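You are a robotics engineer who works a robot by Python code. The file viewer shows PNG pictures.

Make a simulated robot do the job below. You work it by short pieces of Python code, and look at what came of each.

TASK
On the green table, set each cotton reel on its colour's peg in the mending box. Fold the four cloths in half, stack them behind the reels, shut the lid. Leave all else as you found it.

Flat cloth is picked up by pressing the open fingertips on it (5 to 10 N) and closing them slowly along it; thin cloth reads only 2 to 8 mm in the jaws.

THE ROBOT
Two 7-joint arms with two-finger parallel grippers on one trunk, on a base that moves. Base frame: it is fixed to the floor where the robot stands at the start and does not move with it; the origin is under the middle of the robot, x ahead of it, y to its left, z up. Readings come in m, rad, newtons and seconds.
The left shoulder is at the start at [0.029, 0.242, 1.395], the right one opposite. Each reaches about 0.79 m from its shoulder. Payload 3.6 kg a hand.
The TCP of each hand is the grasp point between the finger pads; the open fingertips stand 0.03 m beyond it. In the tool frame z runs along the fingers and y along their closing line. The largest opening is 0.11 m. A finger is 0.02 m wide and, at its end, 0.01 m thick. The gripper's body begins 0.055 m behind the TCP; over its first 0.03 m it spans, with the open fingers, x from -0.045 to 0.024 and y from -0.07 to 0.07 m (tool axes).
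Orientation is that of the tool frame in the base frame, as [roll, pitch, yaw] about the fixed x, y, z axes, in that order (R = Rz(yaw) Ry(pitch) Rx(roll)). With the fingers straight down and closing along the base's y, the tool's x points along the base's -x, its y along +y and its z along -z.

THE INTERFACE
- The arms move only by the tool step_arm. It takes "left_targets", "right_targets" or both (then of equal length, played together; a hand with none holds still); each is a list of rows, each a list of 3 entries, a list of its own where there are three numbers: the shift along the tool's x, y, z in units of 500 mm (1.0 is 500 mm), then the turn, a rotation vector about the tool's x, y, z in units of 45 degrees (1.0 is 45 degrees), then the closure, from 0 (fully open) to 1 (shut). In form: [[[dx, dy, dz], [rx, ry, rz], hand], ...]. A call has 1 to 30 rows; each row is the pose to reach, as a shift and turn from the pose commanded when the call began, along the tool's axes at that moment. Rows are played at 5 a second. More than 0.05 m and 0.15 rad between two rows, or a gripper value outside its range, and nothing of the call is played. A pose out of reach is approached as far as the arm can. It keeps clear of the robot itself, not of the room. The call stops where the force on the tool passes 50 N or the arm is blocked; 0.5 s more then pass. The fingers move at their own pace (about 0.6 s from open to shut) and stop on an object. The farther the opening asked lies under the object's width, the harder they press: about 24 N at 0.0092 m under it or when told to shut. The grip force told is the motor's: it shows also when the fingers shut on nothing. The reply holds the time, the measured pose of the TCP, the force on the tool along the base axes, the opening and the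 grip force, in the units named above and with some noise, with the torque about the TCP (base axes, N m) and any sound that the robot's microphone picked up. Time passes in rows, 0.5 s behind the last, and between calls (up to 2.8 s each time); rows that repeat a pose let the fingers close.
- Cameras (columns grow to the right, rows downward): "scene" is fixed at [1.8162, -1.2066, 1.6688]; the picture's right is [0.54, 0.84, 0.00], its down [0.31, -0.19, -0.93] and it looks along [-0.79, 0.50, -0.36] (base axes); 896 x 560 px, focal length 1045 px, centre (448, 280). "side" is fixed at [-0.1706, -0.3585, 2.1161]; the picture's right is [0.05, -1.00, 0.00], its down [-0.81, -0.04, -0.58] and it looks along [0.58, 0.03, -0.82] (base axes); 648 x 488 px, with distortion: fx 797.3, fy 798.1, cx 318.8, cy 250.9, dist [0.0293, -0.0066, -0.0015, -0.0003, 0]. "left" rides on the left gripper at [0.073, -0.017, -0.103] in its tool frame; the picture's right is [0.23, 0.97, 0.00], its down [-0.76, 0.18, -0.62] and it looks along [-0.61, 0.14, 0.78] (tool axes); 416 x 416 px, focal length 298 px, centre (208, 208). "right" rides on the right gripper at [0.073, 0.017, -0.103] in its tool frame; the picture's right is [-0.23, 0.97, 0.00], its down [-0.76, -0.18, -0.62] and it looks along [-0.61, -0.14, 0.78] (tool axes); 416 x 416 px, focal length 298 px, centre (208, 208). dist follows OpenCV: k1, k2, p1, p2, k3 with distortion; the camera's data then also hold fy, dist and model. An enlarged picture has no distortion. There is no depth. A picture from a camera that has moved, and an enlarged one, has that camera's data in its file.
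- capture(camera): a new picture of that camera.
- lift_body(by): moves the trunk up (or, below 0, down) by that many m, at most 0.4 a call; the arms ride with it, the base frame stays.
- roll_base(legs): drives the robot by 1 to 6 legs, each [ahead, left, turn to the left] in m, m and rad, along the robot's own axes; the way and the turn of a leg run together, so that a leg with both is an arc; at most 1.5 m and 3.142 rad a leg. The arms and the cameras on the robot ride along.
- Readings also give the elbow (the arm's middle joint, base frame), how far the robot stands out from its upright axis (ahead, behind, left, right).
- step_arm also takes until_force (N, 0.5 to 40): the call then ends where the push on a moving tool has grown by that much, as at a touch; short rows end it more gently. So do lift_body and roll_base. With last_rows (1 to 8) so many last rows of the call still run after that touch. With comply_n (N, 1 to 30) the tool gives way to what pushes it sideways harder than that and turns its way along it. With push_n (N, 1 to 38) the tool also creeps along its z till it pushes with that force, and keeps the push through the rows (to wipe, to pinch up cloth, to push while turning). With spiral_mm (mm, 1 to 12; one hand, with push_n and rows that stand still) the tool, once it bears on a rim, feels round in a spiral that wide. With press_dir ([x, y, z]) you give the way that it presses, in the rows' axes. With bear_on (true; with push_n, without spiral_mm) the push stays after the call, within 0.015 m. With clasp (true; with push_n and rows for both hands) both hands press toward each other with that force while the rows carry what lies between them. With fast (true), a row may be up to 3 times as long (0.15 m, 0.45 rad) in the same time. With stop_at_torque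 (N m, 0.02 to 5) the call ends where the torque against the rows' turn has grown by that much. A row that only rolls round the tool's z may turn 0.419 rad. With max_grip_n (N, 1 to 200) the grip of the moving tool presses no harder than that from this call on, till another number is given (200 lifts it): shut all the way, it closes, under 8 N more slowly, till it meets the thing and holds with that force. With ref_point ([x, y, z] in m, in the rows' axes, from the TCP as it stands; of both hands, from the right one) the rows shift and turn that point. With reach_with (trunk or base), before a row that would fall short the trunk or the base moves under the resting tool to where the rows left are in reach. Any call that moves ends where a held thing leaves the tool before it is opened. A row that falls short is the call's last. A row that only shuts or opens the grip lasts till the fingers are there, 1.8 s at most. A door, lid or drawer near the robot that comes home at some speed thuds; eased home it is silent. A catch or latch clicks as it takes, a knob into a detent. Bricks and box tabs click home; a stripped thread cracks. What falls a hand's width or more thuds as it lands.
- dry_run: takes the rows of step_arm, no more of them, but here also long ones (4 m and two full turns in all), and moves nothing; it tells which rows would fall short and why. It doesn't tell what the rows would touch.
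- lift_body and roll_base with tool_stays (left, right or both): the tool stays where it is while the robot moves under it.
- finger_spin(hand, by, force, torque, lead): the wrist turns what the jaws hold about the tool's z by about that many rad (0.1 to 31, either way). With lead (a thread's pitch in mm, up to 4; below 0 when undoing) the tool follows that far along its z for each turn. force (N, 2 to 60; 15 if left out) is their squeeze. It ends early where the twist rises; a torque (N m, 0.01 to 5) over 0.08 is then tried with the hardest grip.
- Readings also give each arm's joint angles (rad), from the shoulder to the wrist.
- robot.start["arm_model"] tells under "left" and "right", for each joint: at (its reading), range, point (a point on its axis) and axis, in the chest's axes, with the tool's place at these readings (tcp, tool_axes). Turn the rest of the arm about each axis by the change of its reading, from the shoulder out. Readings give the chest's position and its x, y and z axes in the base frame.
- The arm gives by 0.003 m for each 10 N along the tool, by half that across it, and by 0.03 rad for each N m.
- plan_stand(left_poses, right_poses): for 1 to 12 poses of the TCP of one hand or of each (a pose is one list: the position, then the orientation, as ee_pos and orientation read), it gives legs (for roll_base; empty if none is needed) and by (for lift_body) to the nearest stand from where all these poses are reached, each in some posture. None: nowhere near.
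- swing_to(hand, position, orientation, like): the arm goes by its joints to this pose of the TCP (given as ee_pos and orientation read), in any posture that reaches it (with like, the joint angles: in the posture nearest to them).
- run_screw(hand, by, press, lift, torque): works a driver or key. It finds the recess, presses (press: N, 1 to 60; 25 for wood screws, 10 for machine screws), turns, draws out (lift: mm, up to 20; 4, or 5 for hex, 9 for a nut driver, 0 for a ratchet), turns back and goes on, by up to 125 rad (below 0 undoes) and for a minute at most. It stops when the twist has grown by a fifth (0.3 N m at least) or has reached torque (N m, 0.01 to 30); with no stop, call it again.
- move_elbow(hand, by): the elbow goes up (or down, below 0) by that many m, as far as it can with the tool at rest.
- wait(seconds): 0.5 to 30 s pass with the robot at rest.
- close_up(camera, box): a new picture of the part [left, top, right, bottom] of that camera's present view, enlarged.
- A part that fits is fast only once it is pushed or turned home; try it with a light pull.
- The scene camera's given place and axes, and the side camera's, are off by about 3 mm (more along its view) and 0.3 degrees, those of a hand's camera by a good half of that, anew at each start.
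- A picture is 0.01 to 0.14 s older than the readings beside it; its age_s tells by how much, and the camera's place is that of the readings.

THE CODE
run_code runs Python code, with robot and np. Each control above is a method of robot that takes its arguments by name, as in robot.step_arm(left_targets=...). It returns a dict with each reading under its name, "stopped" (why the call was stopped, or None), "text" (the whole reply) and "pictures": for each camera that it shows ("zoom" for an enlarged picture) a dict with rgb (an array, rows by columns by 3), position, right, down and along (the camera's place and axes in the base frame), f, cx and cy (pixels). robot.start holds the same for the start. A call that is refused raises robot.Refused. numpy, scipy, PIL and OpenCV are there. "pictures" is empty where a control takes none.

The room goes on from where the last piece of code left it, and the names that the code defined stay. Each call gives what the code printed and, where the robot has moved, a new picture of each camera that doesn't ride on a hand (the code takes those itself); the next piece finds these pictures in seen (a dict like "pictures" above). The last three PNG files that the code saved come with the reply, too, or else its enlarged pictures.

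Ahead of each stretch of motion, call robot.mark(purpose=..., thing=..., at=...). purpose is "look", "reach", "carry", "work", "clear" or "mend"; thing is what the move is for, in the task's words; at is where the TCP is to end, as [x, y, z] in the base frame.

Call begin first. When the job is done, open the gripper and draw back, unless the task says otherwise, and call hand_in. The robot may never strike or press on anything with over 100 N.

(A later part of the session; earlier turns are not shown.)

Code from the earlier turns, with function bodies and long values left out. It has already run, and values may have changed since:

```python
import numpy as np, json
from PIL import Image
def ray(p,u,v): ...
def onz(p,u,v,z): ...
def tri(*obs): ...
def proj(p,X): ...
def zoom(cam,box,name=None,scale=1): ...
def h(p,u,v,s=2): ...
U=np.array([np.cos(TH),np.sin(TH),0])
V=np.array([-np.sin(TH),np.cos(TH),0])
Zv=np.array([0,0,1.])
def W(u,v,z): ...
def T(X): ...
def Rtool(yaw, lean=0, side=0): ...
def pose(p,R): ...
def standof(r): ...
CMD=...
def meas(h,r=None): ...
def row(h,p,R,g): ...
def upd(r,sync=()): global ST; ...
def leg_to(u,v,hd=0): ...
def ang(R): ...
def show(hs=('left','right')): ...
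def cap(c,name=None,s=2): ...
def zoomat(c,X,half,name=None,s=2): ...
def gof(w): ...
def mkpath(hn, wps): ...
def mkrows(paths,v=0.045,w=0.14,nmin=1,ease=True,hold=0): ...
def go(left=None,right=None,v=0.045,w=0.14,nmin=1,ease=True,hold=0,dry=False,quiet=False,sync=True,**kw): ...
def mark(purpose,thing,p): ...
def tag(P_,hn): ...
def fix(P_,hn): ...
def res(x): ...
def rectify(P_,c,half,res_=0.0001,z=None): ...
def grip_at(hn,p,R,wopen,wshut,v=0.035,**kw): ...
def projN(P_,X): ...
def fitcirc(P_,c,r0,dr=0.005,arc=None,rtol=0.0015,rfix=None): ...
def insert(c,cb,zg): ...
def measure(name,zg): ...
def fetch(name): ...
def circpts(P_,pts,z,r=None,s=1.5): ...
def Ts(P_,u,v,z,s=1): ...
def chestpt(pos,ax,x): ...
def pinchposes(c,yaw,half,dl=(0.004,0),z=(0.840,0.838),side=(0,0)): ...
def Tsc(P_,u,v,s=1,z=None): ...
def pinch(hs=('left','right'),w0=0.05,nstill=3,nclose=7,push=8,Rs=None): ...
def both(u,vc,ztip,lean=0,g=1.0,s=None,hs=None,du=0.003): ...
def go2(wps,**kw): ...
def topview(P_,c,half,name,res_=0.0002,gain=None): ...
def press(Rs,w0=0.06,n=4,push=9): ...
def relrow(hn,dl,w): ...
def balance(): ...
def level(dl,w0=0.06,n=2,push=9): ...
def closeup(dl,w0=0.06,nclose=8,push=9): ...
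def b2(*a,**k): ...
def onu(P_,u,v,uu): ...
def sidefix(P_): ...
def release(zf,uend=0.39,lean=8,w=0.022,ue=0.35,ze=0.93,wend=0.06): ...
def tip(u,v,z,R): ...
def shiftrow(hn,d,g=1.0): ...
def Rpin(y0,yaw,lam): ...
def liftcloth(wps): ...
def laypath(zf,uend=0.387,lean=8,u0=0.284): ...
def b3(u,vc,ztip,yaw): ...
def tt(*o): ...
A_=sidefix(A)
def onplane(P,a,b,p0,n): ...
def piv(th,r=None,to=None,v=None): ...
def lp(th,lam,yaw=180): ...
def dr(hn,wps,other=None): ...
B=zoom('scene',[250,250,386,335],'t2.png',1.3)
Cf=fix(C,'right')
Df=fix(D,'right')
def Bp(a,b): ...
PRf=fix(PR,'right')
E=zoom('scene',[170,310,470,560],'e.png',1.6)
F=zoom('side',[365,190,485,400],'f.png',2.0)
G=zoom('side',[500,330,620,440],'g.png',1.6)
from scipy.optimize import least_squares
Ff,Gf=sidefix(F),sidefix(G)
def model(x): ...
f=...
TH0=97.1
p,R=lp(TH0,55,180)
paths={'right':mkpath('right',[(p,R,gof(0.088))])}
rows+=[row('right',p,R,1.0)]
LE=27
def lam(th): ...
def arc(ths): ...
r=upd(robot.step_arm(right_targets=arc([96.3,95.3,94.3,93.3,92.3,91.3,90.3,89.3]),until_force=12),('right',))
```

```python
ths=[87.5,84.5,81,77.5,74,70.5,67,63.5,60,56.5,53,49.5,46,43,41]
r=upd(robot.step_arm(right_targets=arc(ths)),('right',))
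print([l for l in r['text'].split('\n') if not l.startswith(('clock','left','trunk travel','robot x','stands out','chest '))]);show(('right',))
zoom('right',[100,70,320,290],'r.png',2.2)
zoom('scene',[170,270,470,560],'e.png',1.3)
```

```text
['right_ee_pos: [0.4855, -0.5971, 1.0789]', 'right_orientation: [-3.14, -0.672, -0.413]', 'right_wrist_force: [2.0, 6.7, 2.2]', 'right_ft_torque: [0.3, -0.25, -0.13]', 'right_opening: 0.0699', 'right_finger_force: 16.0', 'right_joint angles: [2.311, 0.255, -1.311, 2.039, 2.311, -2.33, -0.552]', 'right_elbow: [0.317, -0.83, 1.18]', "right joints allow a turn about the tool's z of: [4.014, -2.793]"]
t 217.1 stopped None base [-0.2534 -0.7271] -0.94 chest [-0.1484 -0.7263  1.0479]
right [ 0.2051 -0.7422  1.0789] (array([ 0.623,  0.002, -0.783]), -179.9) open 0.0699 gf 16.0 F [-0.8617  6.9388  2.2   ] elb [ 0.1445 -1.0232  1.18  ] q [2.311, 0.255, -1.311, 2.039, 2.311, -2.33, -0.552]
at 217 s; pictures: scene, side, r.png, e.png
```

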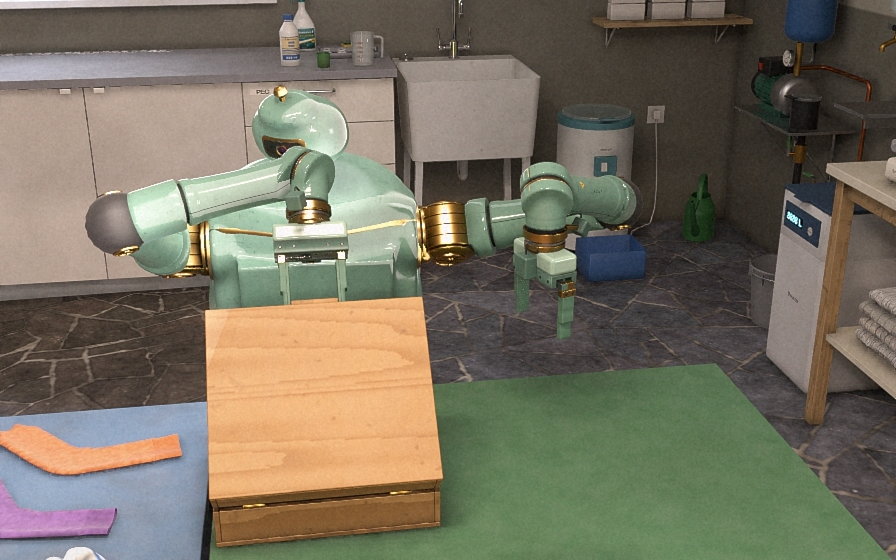

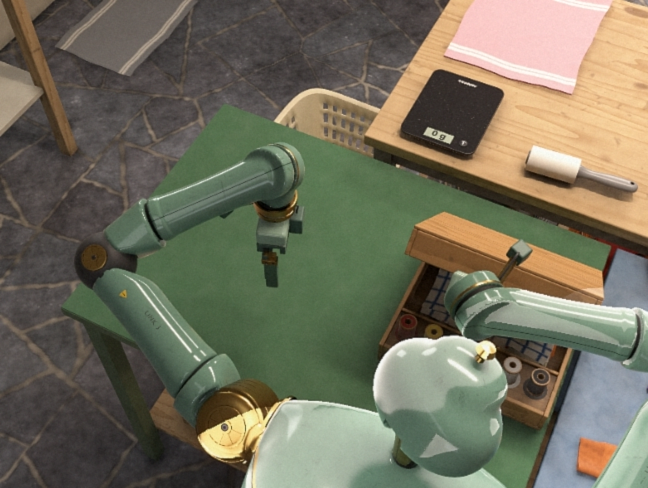

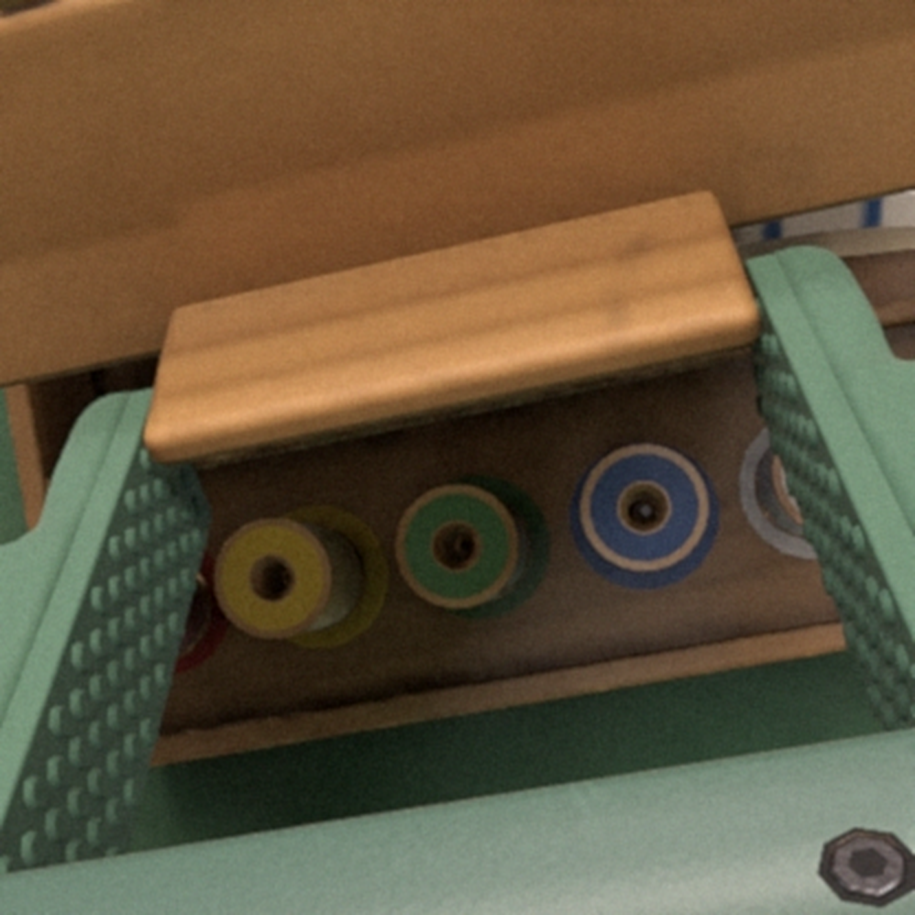

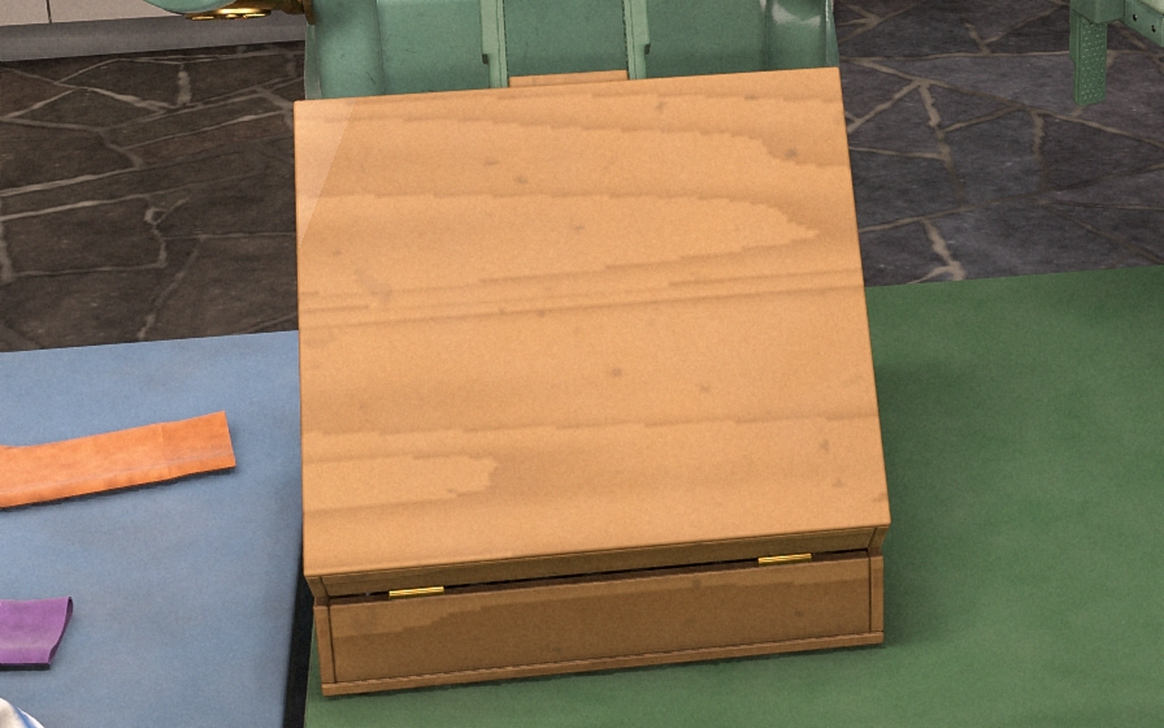

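```python
C=fix(zoom('right',[100,70,320,290]),'right')
p,R=CMD['right']['p'],CMD['right']['R']
def intool(a,b,y,s=2.2):
    X=onplane(C,a/s,b/s,p+R[:,1]*y,R[:,1]);return np.round(R.T@(X-p),4),np.round(T(X),4)
for nm,a,b,y in(('tip L',146,443,-0.035),('tip R',760,322,0.035),('base L',173,310,-0.035),('base R',712,191,0.035),('pad corner L',158,391,-0.035),('pad corner R',747,263,0.035)):
    print(nm,intool(a,b,y))
Cw=fix(cap('right','r.png'),'right')
for z in(0.862,0.869):
  print(z,[np.round(T(onz(C,a/2.2,b/2.2,z)),4) for a,b in((160,765),(840,650))])
E2=zoom('scene',[170,270,470,560])
# lid angle from its upper outer corners
for th in (40,41,42,43,44):
    a=np.radians(th);X=W(0.4328-0.2681*np.cos(a)+0.0499*np.sin(a),-0.5862,0.8713+0.2681*np.sin(a)+0.0499*np.cos(a))
    Y=W(0.4328+0.0499*np.sin(a),-0.5862,0.8713+0.0499*np.cos(a))
    print(th,proj(E2,X)*1.3,proj(E2,Y)*1.3)
```

```text
tip L (array([ 0.0097, -0.035 ,  0.0158]), array([ 0.2225, -0.7072,  1.0726]))
tip R (array([0.0059, 0.035 , 0.0213]), array([ 0.2231, -0.7772,  1.0658]))
base L (array([ 0.0136, -0.035 ,  0.0414]), array([ 0.2415, -0.7072,  1.055 ]))
base R (array([0.0091, 0.035 , 0.0517]), array([ 0.2445, -0.7771,  1.0441]))
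pad corner L (array([ 0.0108, -0.035 ,  0.0255]), array([ 0.2294, -0.7072,  1.0657]))
pad corner R (array([0.0104, 0.035 , 0.0271]), array([ 0.2302, -0.7772,  1.0642]))
0.862 [array([ 0.1644, -0.6142,  0.862 ]), array([ 0.1653, -0.8094,  0.862 ])]
0.869 [array([ 0.1652, -0.6171,  0.869 ]), array([ 0.166 , -0.8084,  0.869 ])]
40 [843.6191  79.0319] [895.8368 519.8399]
41 [844.3982  76.6888] [896.0204 521.4054]
42 [845.1944  74.4687] [896.2013 522.9804]
43 [846.0075  72.3731] [896.3796 524.5643]
44 [846.8375  70.4038] [896.5551 526.1565]
at 217 s; pictures: r.png
```

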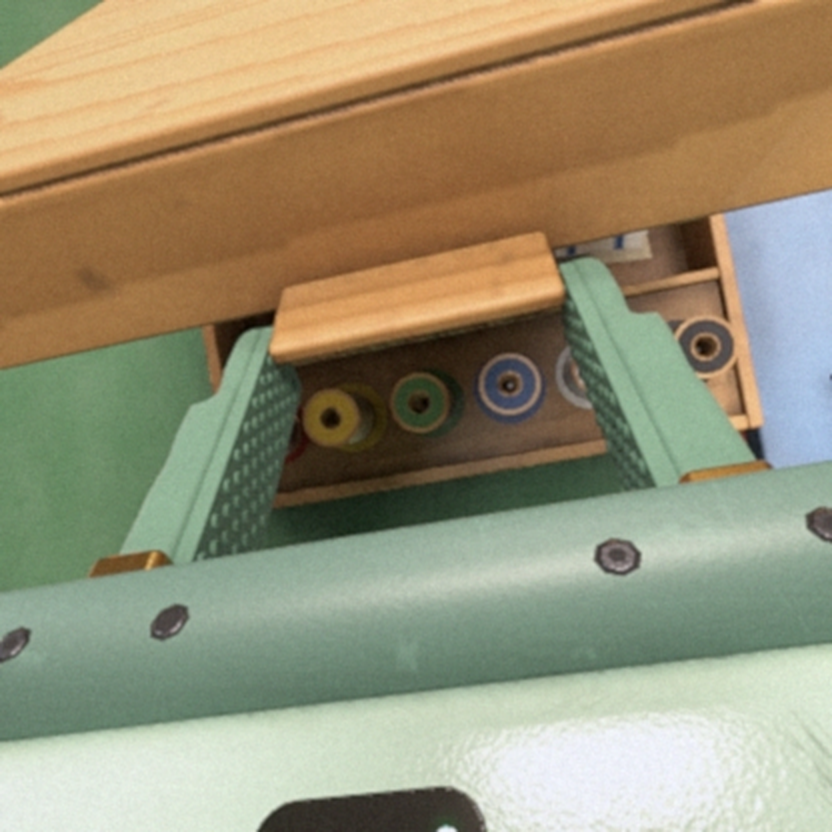

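```python
p,R=CMD['right']['p'],CMD['right']['R']
q=np.array([0.008,0,0.023]);Q=T(p+R@q);print(Q)
def arc2(ths,le,H=(0.436,0.867),dv=0.002,dr=0.0,l0=38.5,th_end=0.0):
    du,dz=H[0]-Q[0],Q[2]-H[1];r0=np.hypot(du,dz);a0=np.degrees(np.arctan2(dz,du));out=[]
    for t in ths:
        f=(a0-t)/(a0-th_end);Rk=Rtool(180,l0+(le-l0)*f);a=np.radians(t);rr=r0+dr*f
        out.append((W(H[0]-rr*np.cos(a),Q[1]+dv*min(1,f*4),H[1]+rr*np.sin(a))-Rk@q,Rk))
    return out,a0,r0
for le in (35,42,50,58,66,75):
    w,a0,r0=arc2(np.linspace(40,0,15),le)
    print(le,round(a0,1),round(r0,4),robot.dry_run(right_targets=[row('right',a,b,1.0) for a,b in w])['text'][:400])
```

```text
[ 0.2257 -0.7422  1.0659]
35 43.4 0.2894 every row is in reach
42 43.4 0.2894 right hand would fall short: row 13, 14, 15 (row 13: the arm would meet the robot's body; short by 0.01 m and 0.0 rad; the last pose is in reach with the trunk moved by 0.15 m; with reach_with the robot looks for a place from which the rows are in reach)
50 43.4 0.2894 right hand would fall short: row 11, 12, 13, 14, 15 (row 11: the arm would meet the robot's body; short by 0.009 m and 0.0 rad; the last pose is in reach with the trunk moved by 0.2 m; with reach_with the robot looks for a place from which the rows are in reach)
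58 43.4 0.2894 right hand would fall short: row 10, 11, 12, 13, 14, 15 (row 10: the arm would meet the robot's body; short by 0.014 m and 0.017 rad; the last pose is in reach with the trunk moved by 0.2 m; with reach_with the robot looks for a place from which the rows are in reach)
66 43.4 0.2894 right hand would fall short: row 9, 10, 11, 12, 13, 14, 15 (row 9: the arm would meet the robot's body; short by 0.013 m and 0.035 rad; the last pose is in reach with the trunk moved by 0.2 m; with reach_with the robot looks for a place from which the rows are in reach)
75 43.4 0.2894 right hand would fall short: row 8, 9, 10, 11, 12, 13, 14, 15 (row 8: the arm would meet the robot's body; short by 0.012 m and 0.035 rad; the last pose is in reach with the trunk moved by 0.15 m; with reach_with the robot looks for a place from which the rows are in reach)
at 217 s; pictures: scene, side
```

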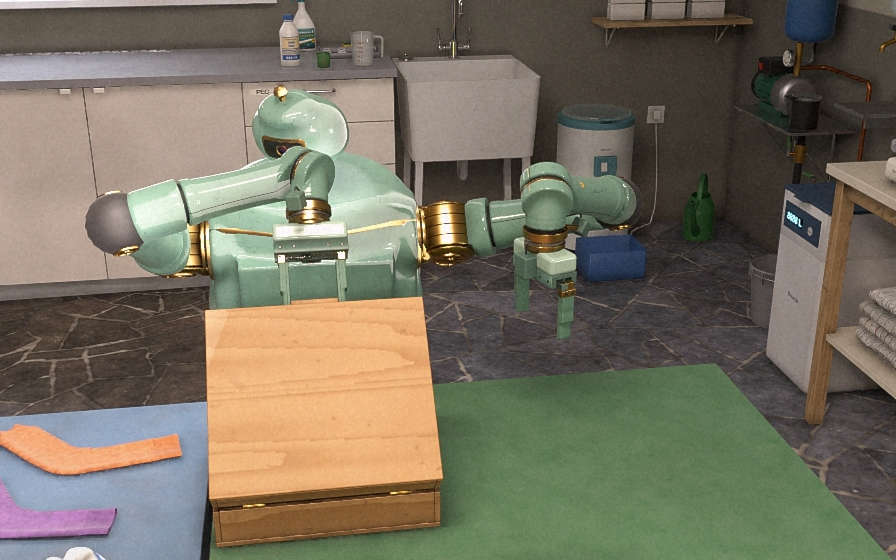

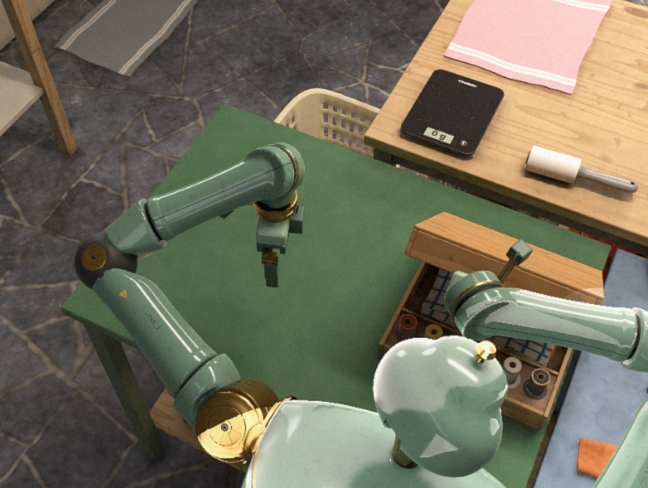

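```python
w,a0,r0=arc2([42,39.5,36.5,33.5,30.5,27.5,24.5,21.5,18.5,15.5,12.5,10,8,6.5,5.7],36,dv=0.0022)
mark('work','lid',arc2([1],36,dv=0.0022)[0][0][0])
r=upd(robot.step_arm(right_targets=[row('right',a,b,1.0) for a,b in w]),('right',))
print([l for l in r['text'].split('\n') if not l.startswith(('clock','left','trunk travel','robot x','stands out','chest '))]);show(('right',))
zoom('right',[100,70,320,290],'r.png',2.2)
zoom('side',[365,230,615,440],'e.png',1.7)
```

```text
['right_ee_pos: [0.4154, -0.5661, 0.9087]', 'right_orientation: [3.133, -0.64, -0.408]', 'right_wrist_force: [4.3, 6.0, 0.4]', 'right_ft_torque: [0.05, -0.13, -0.22]', 'right_opening: 0.0699', 'right_finger_force: 16.0', 'right_joint angles: [2.136, 0.112, -1.644, 2.409, 2.014, -2.215, -0.091]', 'right_elbow: [0.36, -0.7991, 1.1209]', "right joints allow a turn about the tool's z of: [2.443, -2.793]"]
t 220.4 stopped None base [-0.2533 -0.727 ] -0.94 chest [-0.1477 -0.7264  1.0471]
right [ 0.1285 -0.742   0.9087] (array([ 0.597, -0.005, -0.802]), -180.0) open 0.0699 gf 16.0 F [1.5257 7.2224 0.4   ] elb [ 0.1714 -0.9776  1.1209] q [2.136, 0.112, -1.644, 2.409, 2.014, -2.215, -0.091]
at 220 s; pictures: scene, side, r.png, e.png
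```

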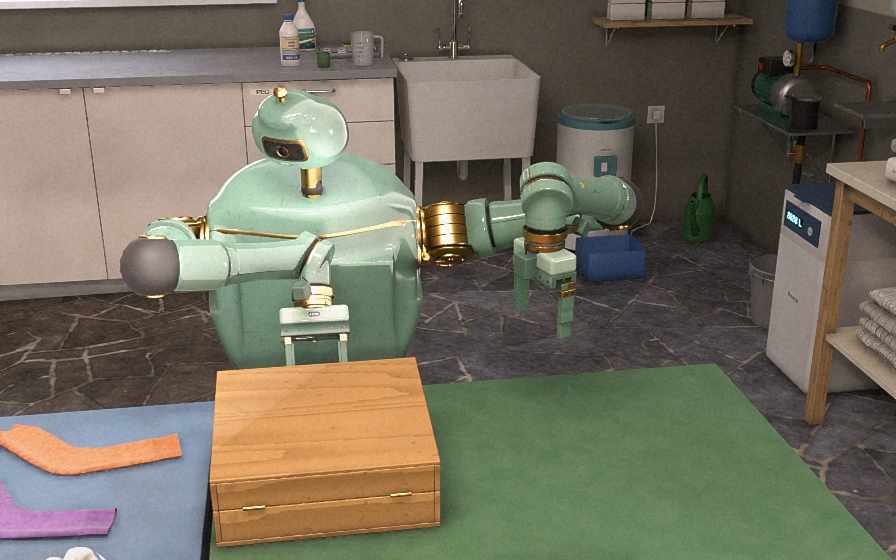

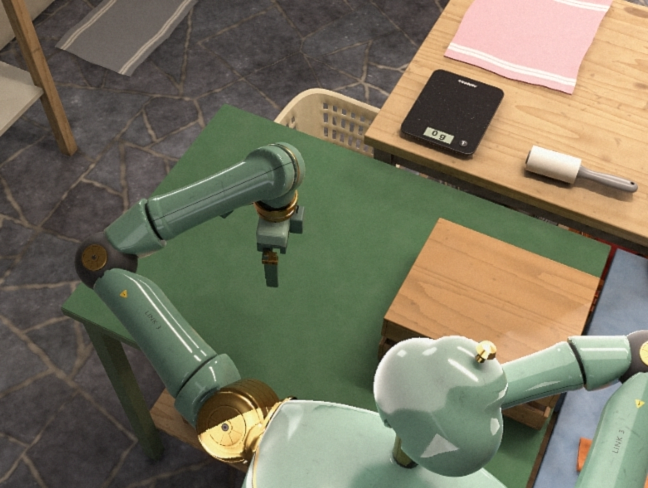

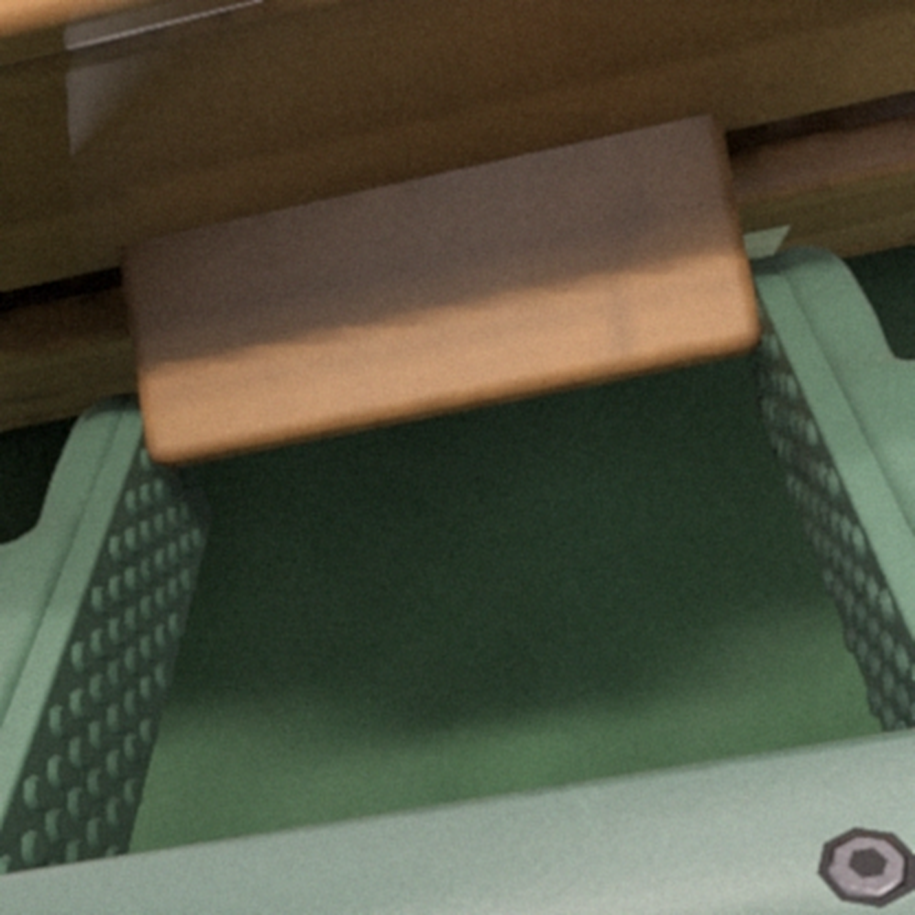

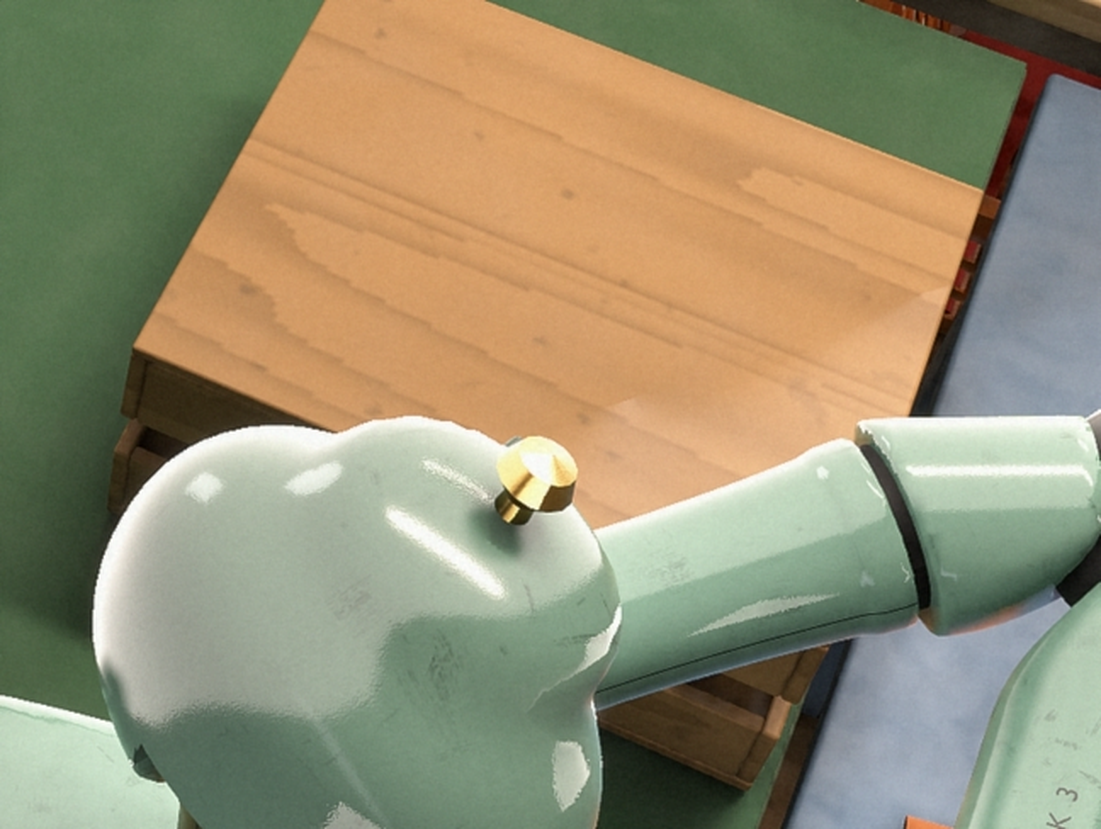

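```python
p,R=CMD['right']['p'],CMD['right']['R']
rows=[]
for k in range(1,14):
    dz=-0.0027*k
    rows.append(row('right',p+dz*Zv+min(k,4)/4*0.0018*V-0.0008*min(k,8)/8*U,Rtool(180,36.5-1.5*k/13),1.0))
print(robot.dry_run(right_targets=rows)['text'][:300])
r=upd(robot.step_arm(right_targets=rows,until_force=7),('right',))
print([l for l in r['text'].split('\n') if not l.startswith(('clock','left','trunk travel','robot x','stands out','chest '))]);show(('right',))
cap('right','r.png')
zoom('side',[365,230,615,440],'e.png',1.7)
```

```text
every row is in reach
['right_ee_pos: [0.4141, -0.5658, 0.8761]', 'right_orientation: [3.133, -0.612, -0.41]', 'right_wrist_force: [-1.3, 0.4, 1.5]', 'right_ft_torque: [-0.08, -0.04, -0.07]', 'right_opening: 0.0699', 'right_finger_force: 16.0', 'right_joint angles: [2.037, 0.103, -1.709, 2.4, 1.923, -2.224, -0.08]', 'right_elbow: [0.3671, -0.8, 1.089]', "right joints allow a turn about the tool's z of: [2.618, -2.793]", "stopped in row 13 (right hand): the force on the tool changed by as much as was asked; the commanded pose now lies on the row's line, as far along as the tool got"]
t 223.9 stopped stopped in row 13 (right hand): the force on the tool changed by as much as was asked; the commanded pose now lies on the row's line, as far along as the tool got base [-0.2534 -0.7272] -0.94 chest [-0.1481 -0.7269  1.0477]
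right [ 0.1272 -0.7423  0.8761] (array([ 0.575, -0.006, -0.818]), 179.9) open 0.0699 gf 16.0 F [-1.3511 -0.1563  1.5   ] elb [ 0.1783 -0.9756  1.089 ] q [2.037, 0.103, -1.709, 2.4, 1.923, -2.224, -0.08]
at 224 s; pictures: scene, side, r.png, e.png
```

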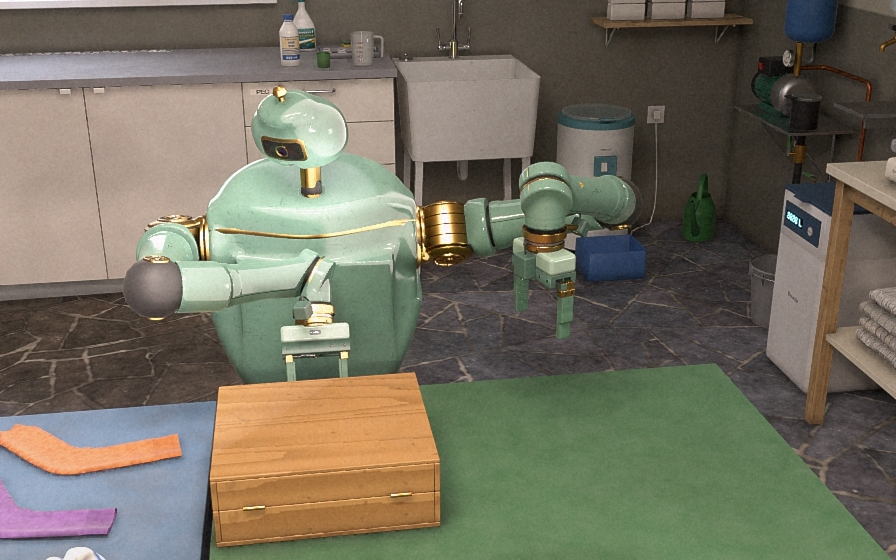

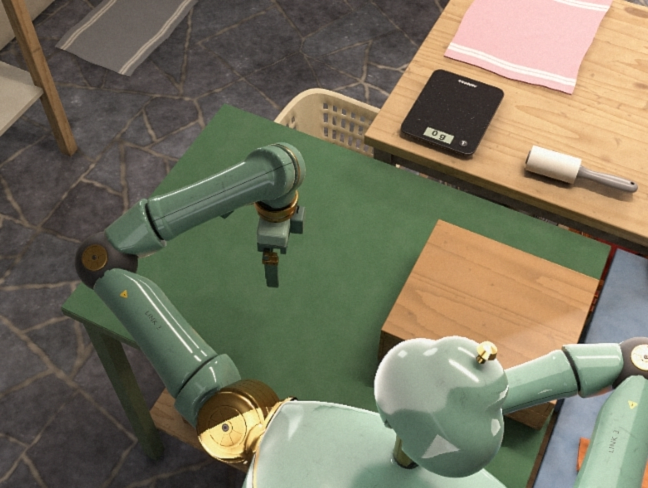

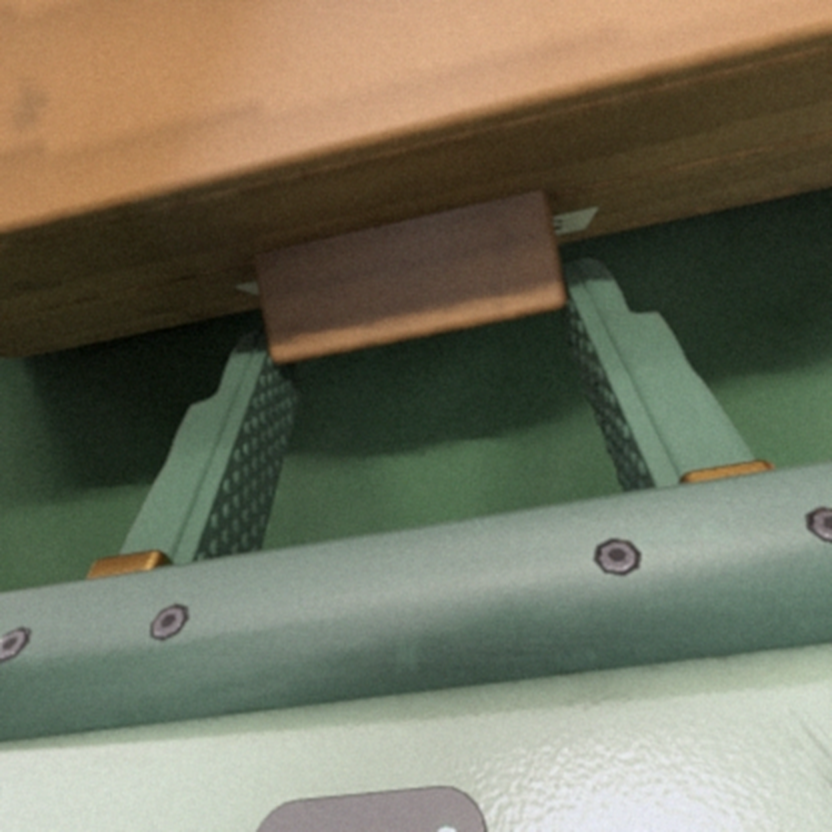

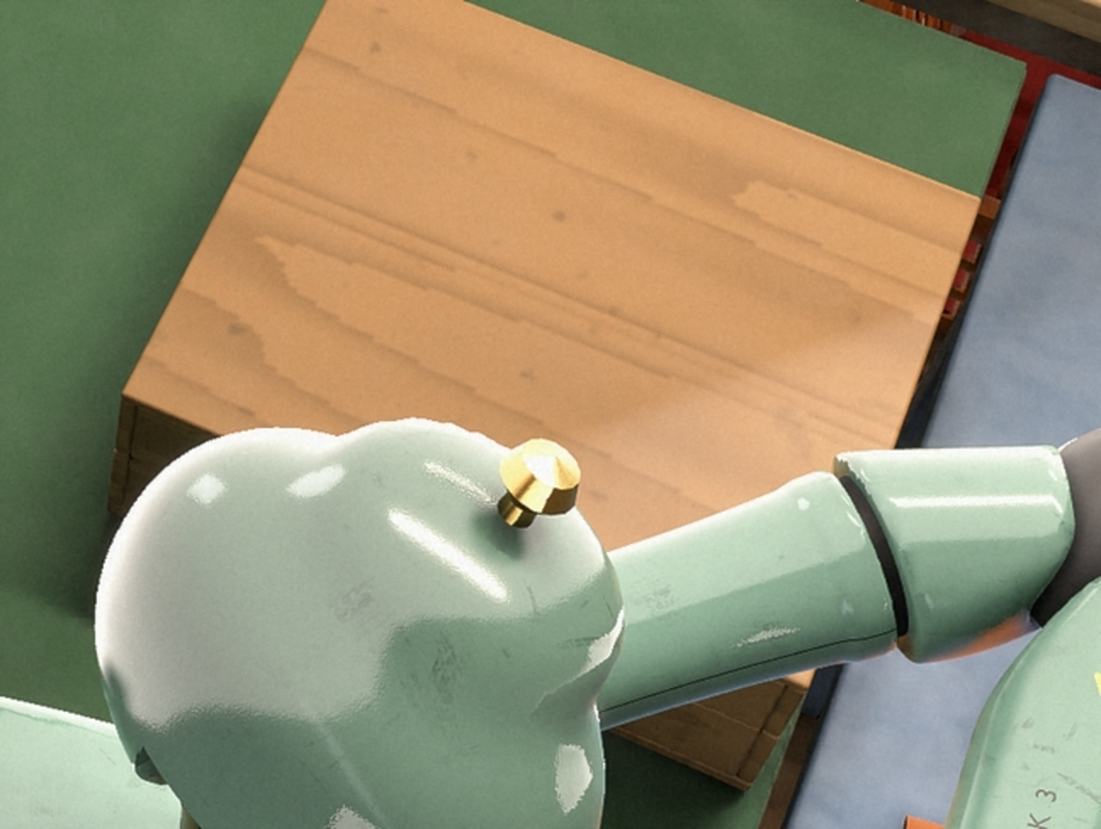

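```python
zoom('side',[365,310,405,375],'a.png',1.5)
zoom('side',[510,385,570,435],'b.png',1.5)
zoom('scene',[380,365,460,535],'c.png',1.3)
```

```text
at 224 s; pictures: a.png, b.png, c.png
```

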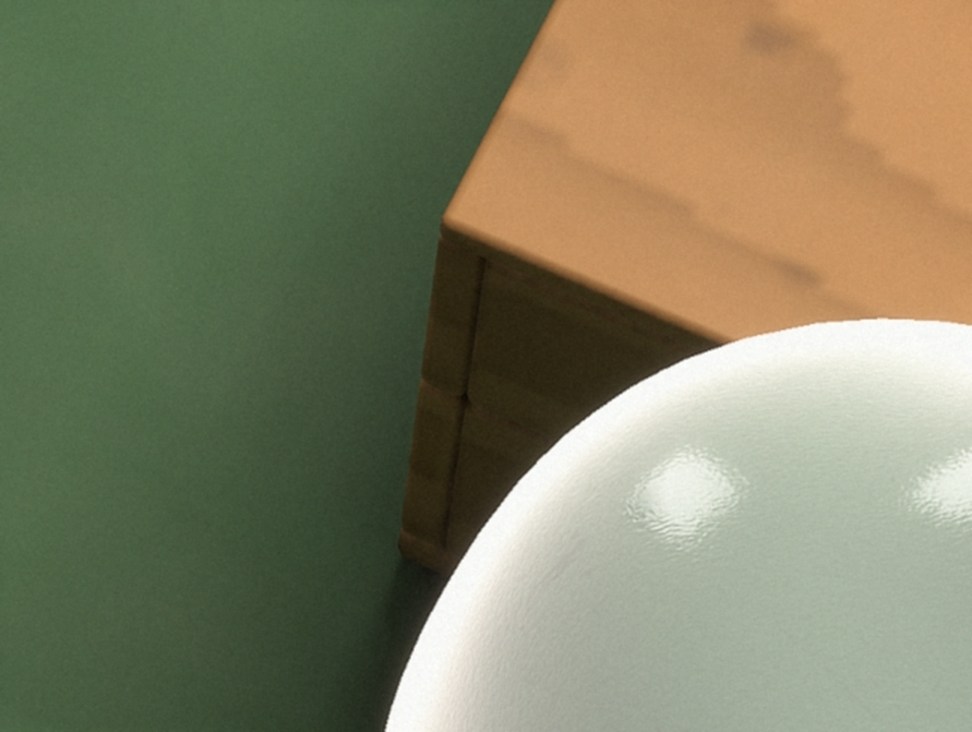

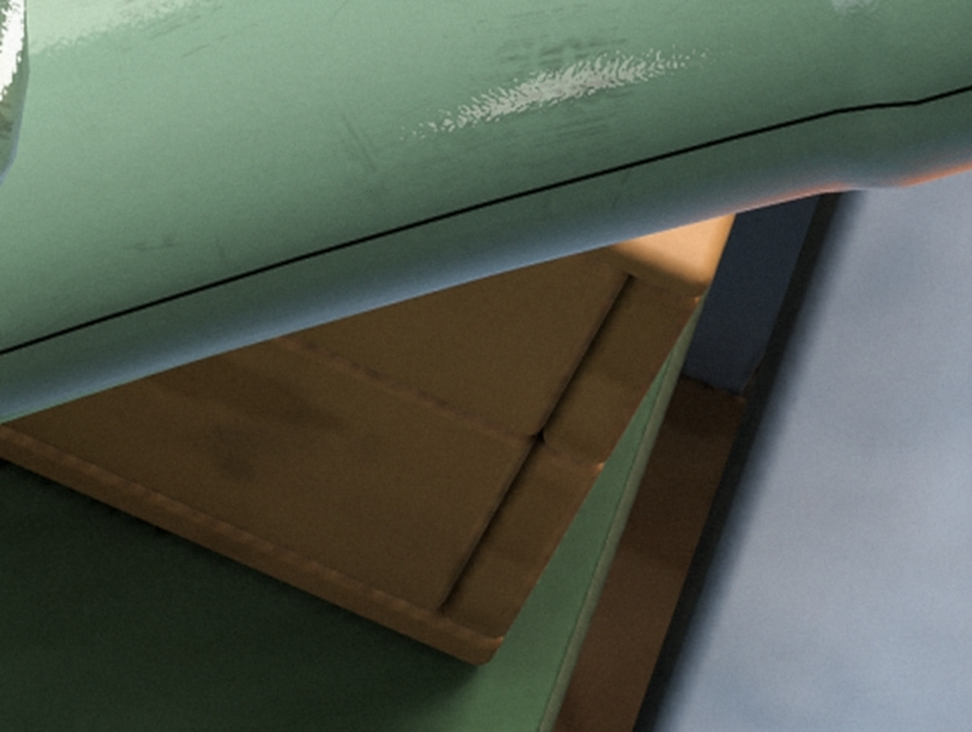

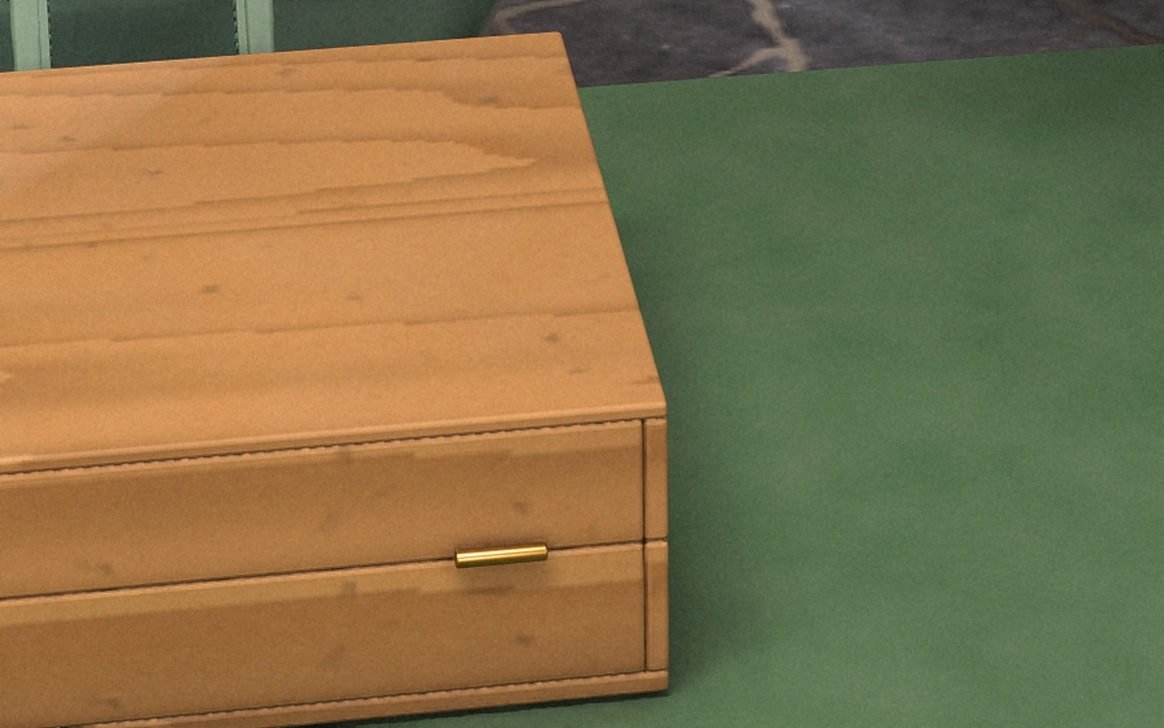

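```python
p,R=CMD['right']['p'],CMD['right']['R']
CMD['right']['g']=0.0
wps=[(W(0.118,-0.742,0.915),Rtool(180,30),0.0),(W(0.115,-0.77,0.99),Rtool(175,20),0.0),(W(0.13,-0.96,1.09),Rtool(150,5),0.0)]
rows=mkrows({'right':mkpath('right',wps)},v=0.035)['right_targets']
rows=[row('right',p,R,0.0)]+rows
d=robot.dry_run(right_targets=rows)['text'];print(d)
if d.startswith('every row'):
    mark('clear','lid',wps[-1][0])
    r=upd(robot.step_arm(right_targets=rows),('right',))
    print([l for l in r['text'].split('\n') if not l.startswith(('clock','left','right_','trunk travel','robot x','stands out','chest '))]);show()
    zoom('side',[365,200,625,440],'e.png',1.7)
    Image.fromarray(np.vstack([robot.start['pictures']['scene']['rgb'],robot.capture(camera='scene')['pictures']['scene']['rgb']])).save('f.png')
    Image.fromarray(np.hstack([robot.start['pictures']['side']['rgb'],robot.capture(camera='side')['pictures']['side']['rgb']])).save('g.png')
```

```text
right hand would fall short: row 10, 11, 12 (row 10: joint 1, 5 at its end (1 is at the shoulder); short by 0.012 m and 0.017 rad; another posture of the arm reaches the last pose; with reach_with the robot looks for a place from which the rows are in reach)
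at 224 s; pictures: scene, side
```

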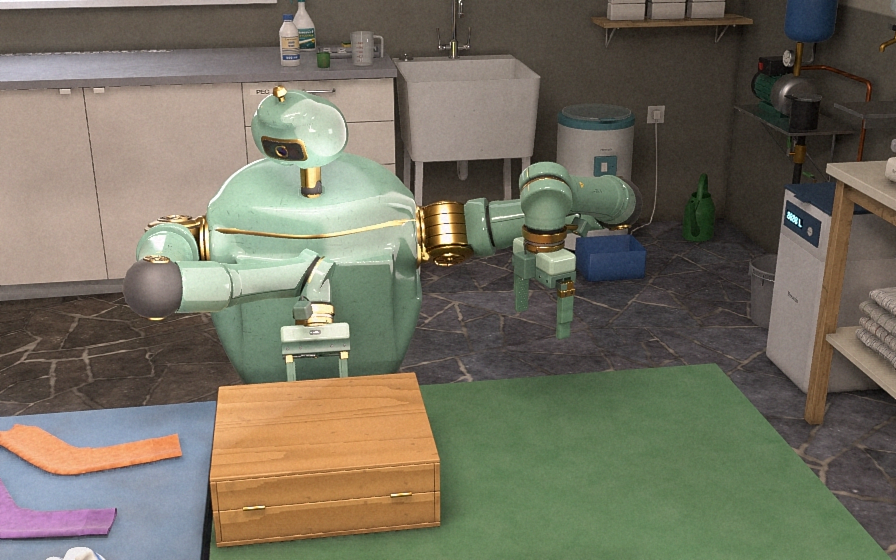

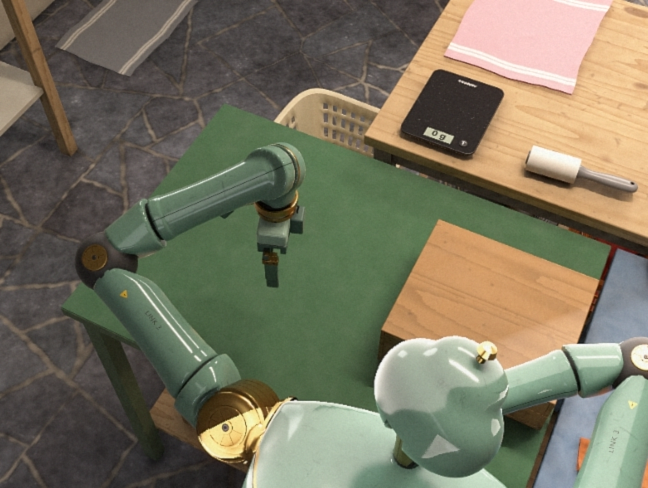

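```python
p,R=CMD['right']['p'],CMD['right']['R']
for end in ((W(0.15,-0.86,1.10),Rtool(180,25)),(W(0.19,-0.90,1.10),Rtool(180,20)),(W(0.16,-0.78,1.10),Rtool(180,25))):
    wps=[(W(0.118,-0.742,0.915),Rtool(180,30),0.0),(W(0.120,-0.755,0.99),Rtool(180,26),0.0),(end[0],end[1],0.0)]
    rows=[row('right',p,R,0.0)]+mkrows({'right':mkpath('right',wps)},v=0.035)['right_targets']
    d=robot.dry_run(right_targets=rows)['text'];print(d[:200])
    if d.startswith('every row'): break
if d.startswith('every row'):
    mark('clear','lid',wps[-1][0])
    r=upd(robot.step_arm(right_targets=rows),('right',))
    print([l for l in r['text'].split('\n') if not l.startswith(('clock','left','right_','trunk travel','robot x','stands out','chest '))]);show()
    zoom('side',[365,200,625,440],'e.png',1.7)
    Image.fromarray(np.vstack([robot.start['pictures']['scene']['rgb'],robot.capture(camera='scene')['pictures']['scene']['rgb']])).save('f.png')
    Image.fromarray(np.hstack([robot.start['pictures']['side']['rgb'],robot.capture(camera='side')['pictures']['side']['rgb']])).save('g.png')
```

```text
every row is in reach
["right joints allow a turn about the tool's z of: [4.189, -2.443]"]
t 226.6 stopped None base [-0.2534 -0.7271] -0.94 chest [-0.1477 -0.7269  1.0477]
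left [ 0.1825 -0.3802  1.02  ] (array([-0.008,  0.002, -1.   ]), -70.3) open 0.1096 gf 0.0 F [ 0.1318 -0.0514  0.    ] elb [-0.0227 -0.1999  1.117 ] q [2.56, 1.246, -1.792, 2.023, 2.861, -2.382, 0.492]
right [ 0.1525 -0.8601  1.0995] (array([ 0.42 ,  0.004, -0.908]), -179.6) open 0.1099 gf 0.0 F [ 0.0112  0.2233 -0.3   ] elb [ 0.0859 -1.1387  1.1909] q [2.436, 0.653, -1.255, 2.194, 2.724, -2.286, -0.724]
at 227 s; pictures: scene, side, e.png, f.png, g.png
```

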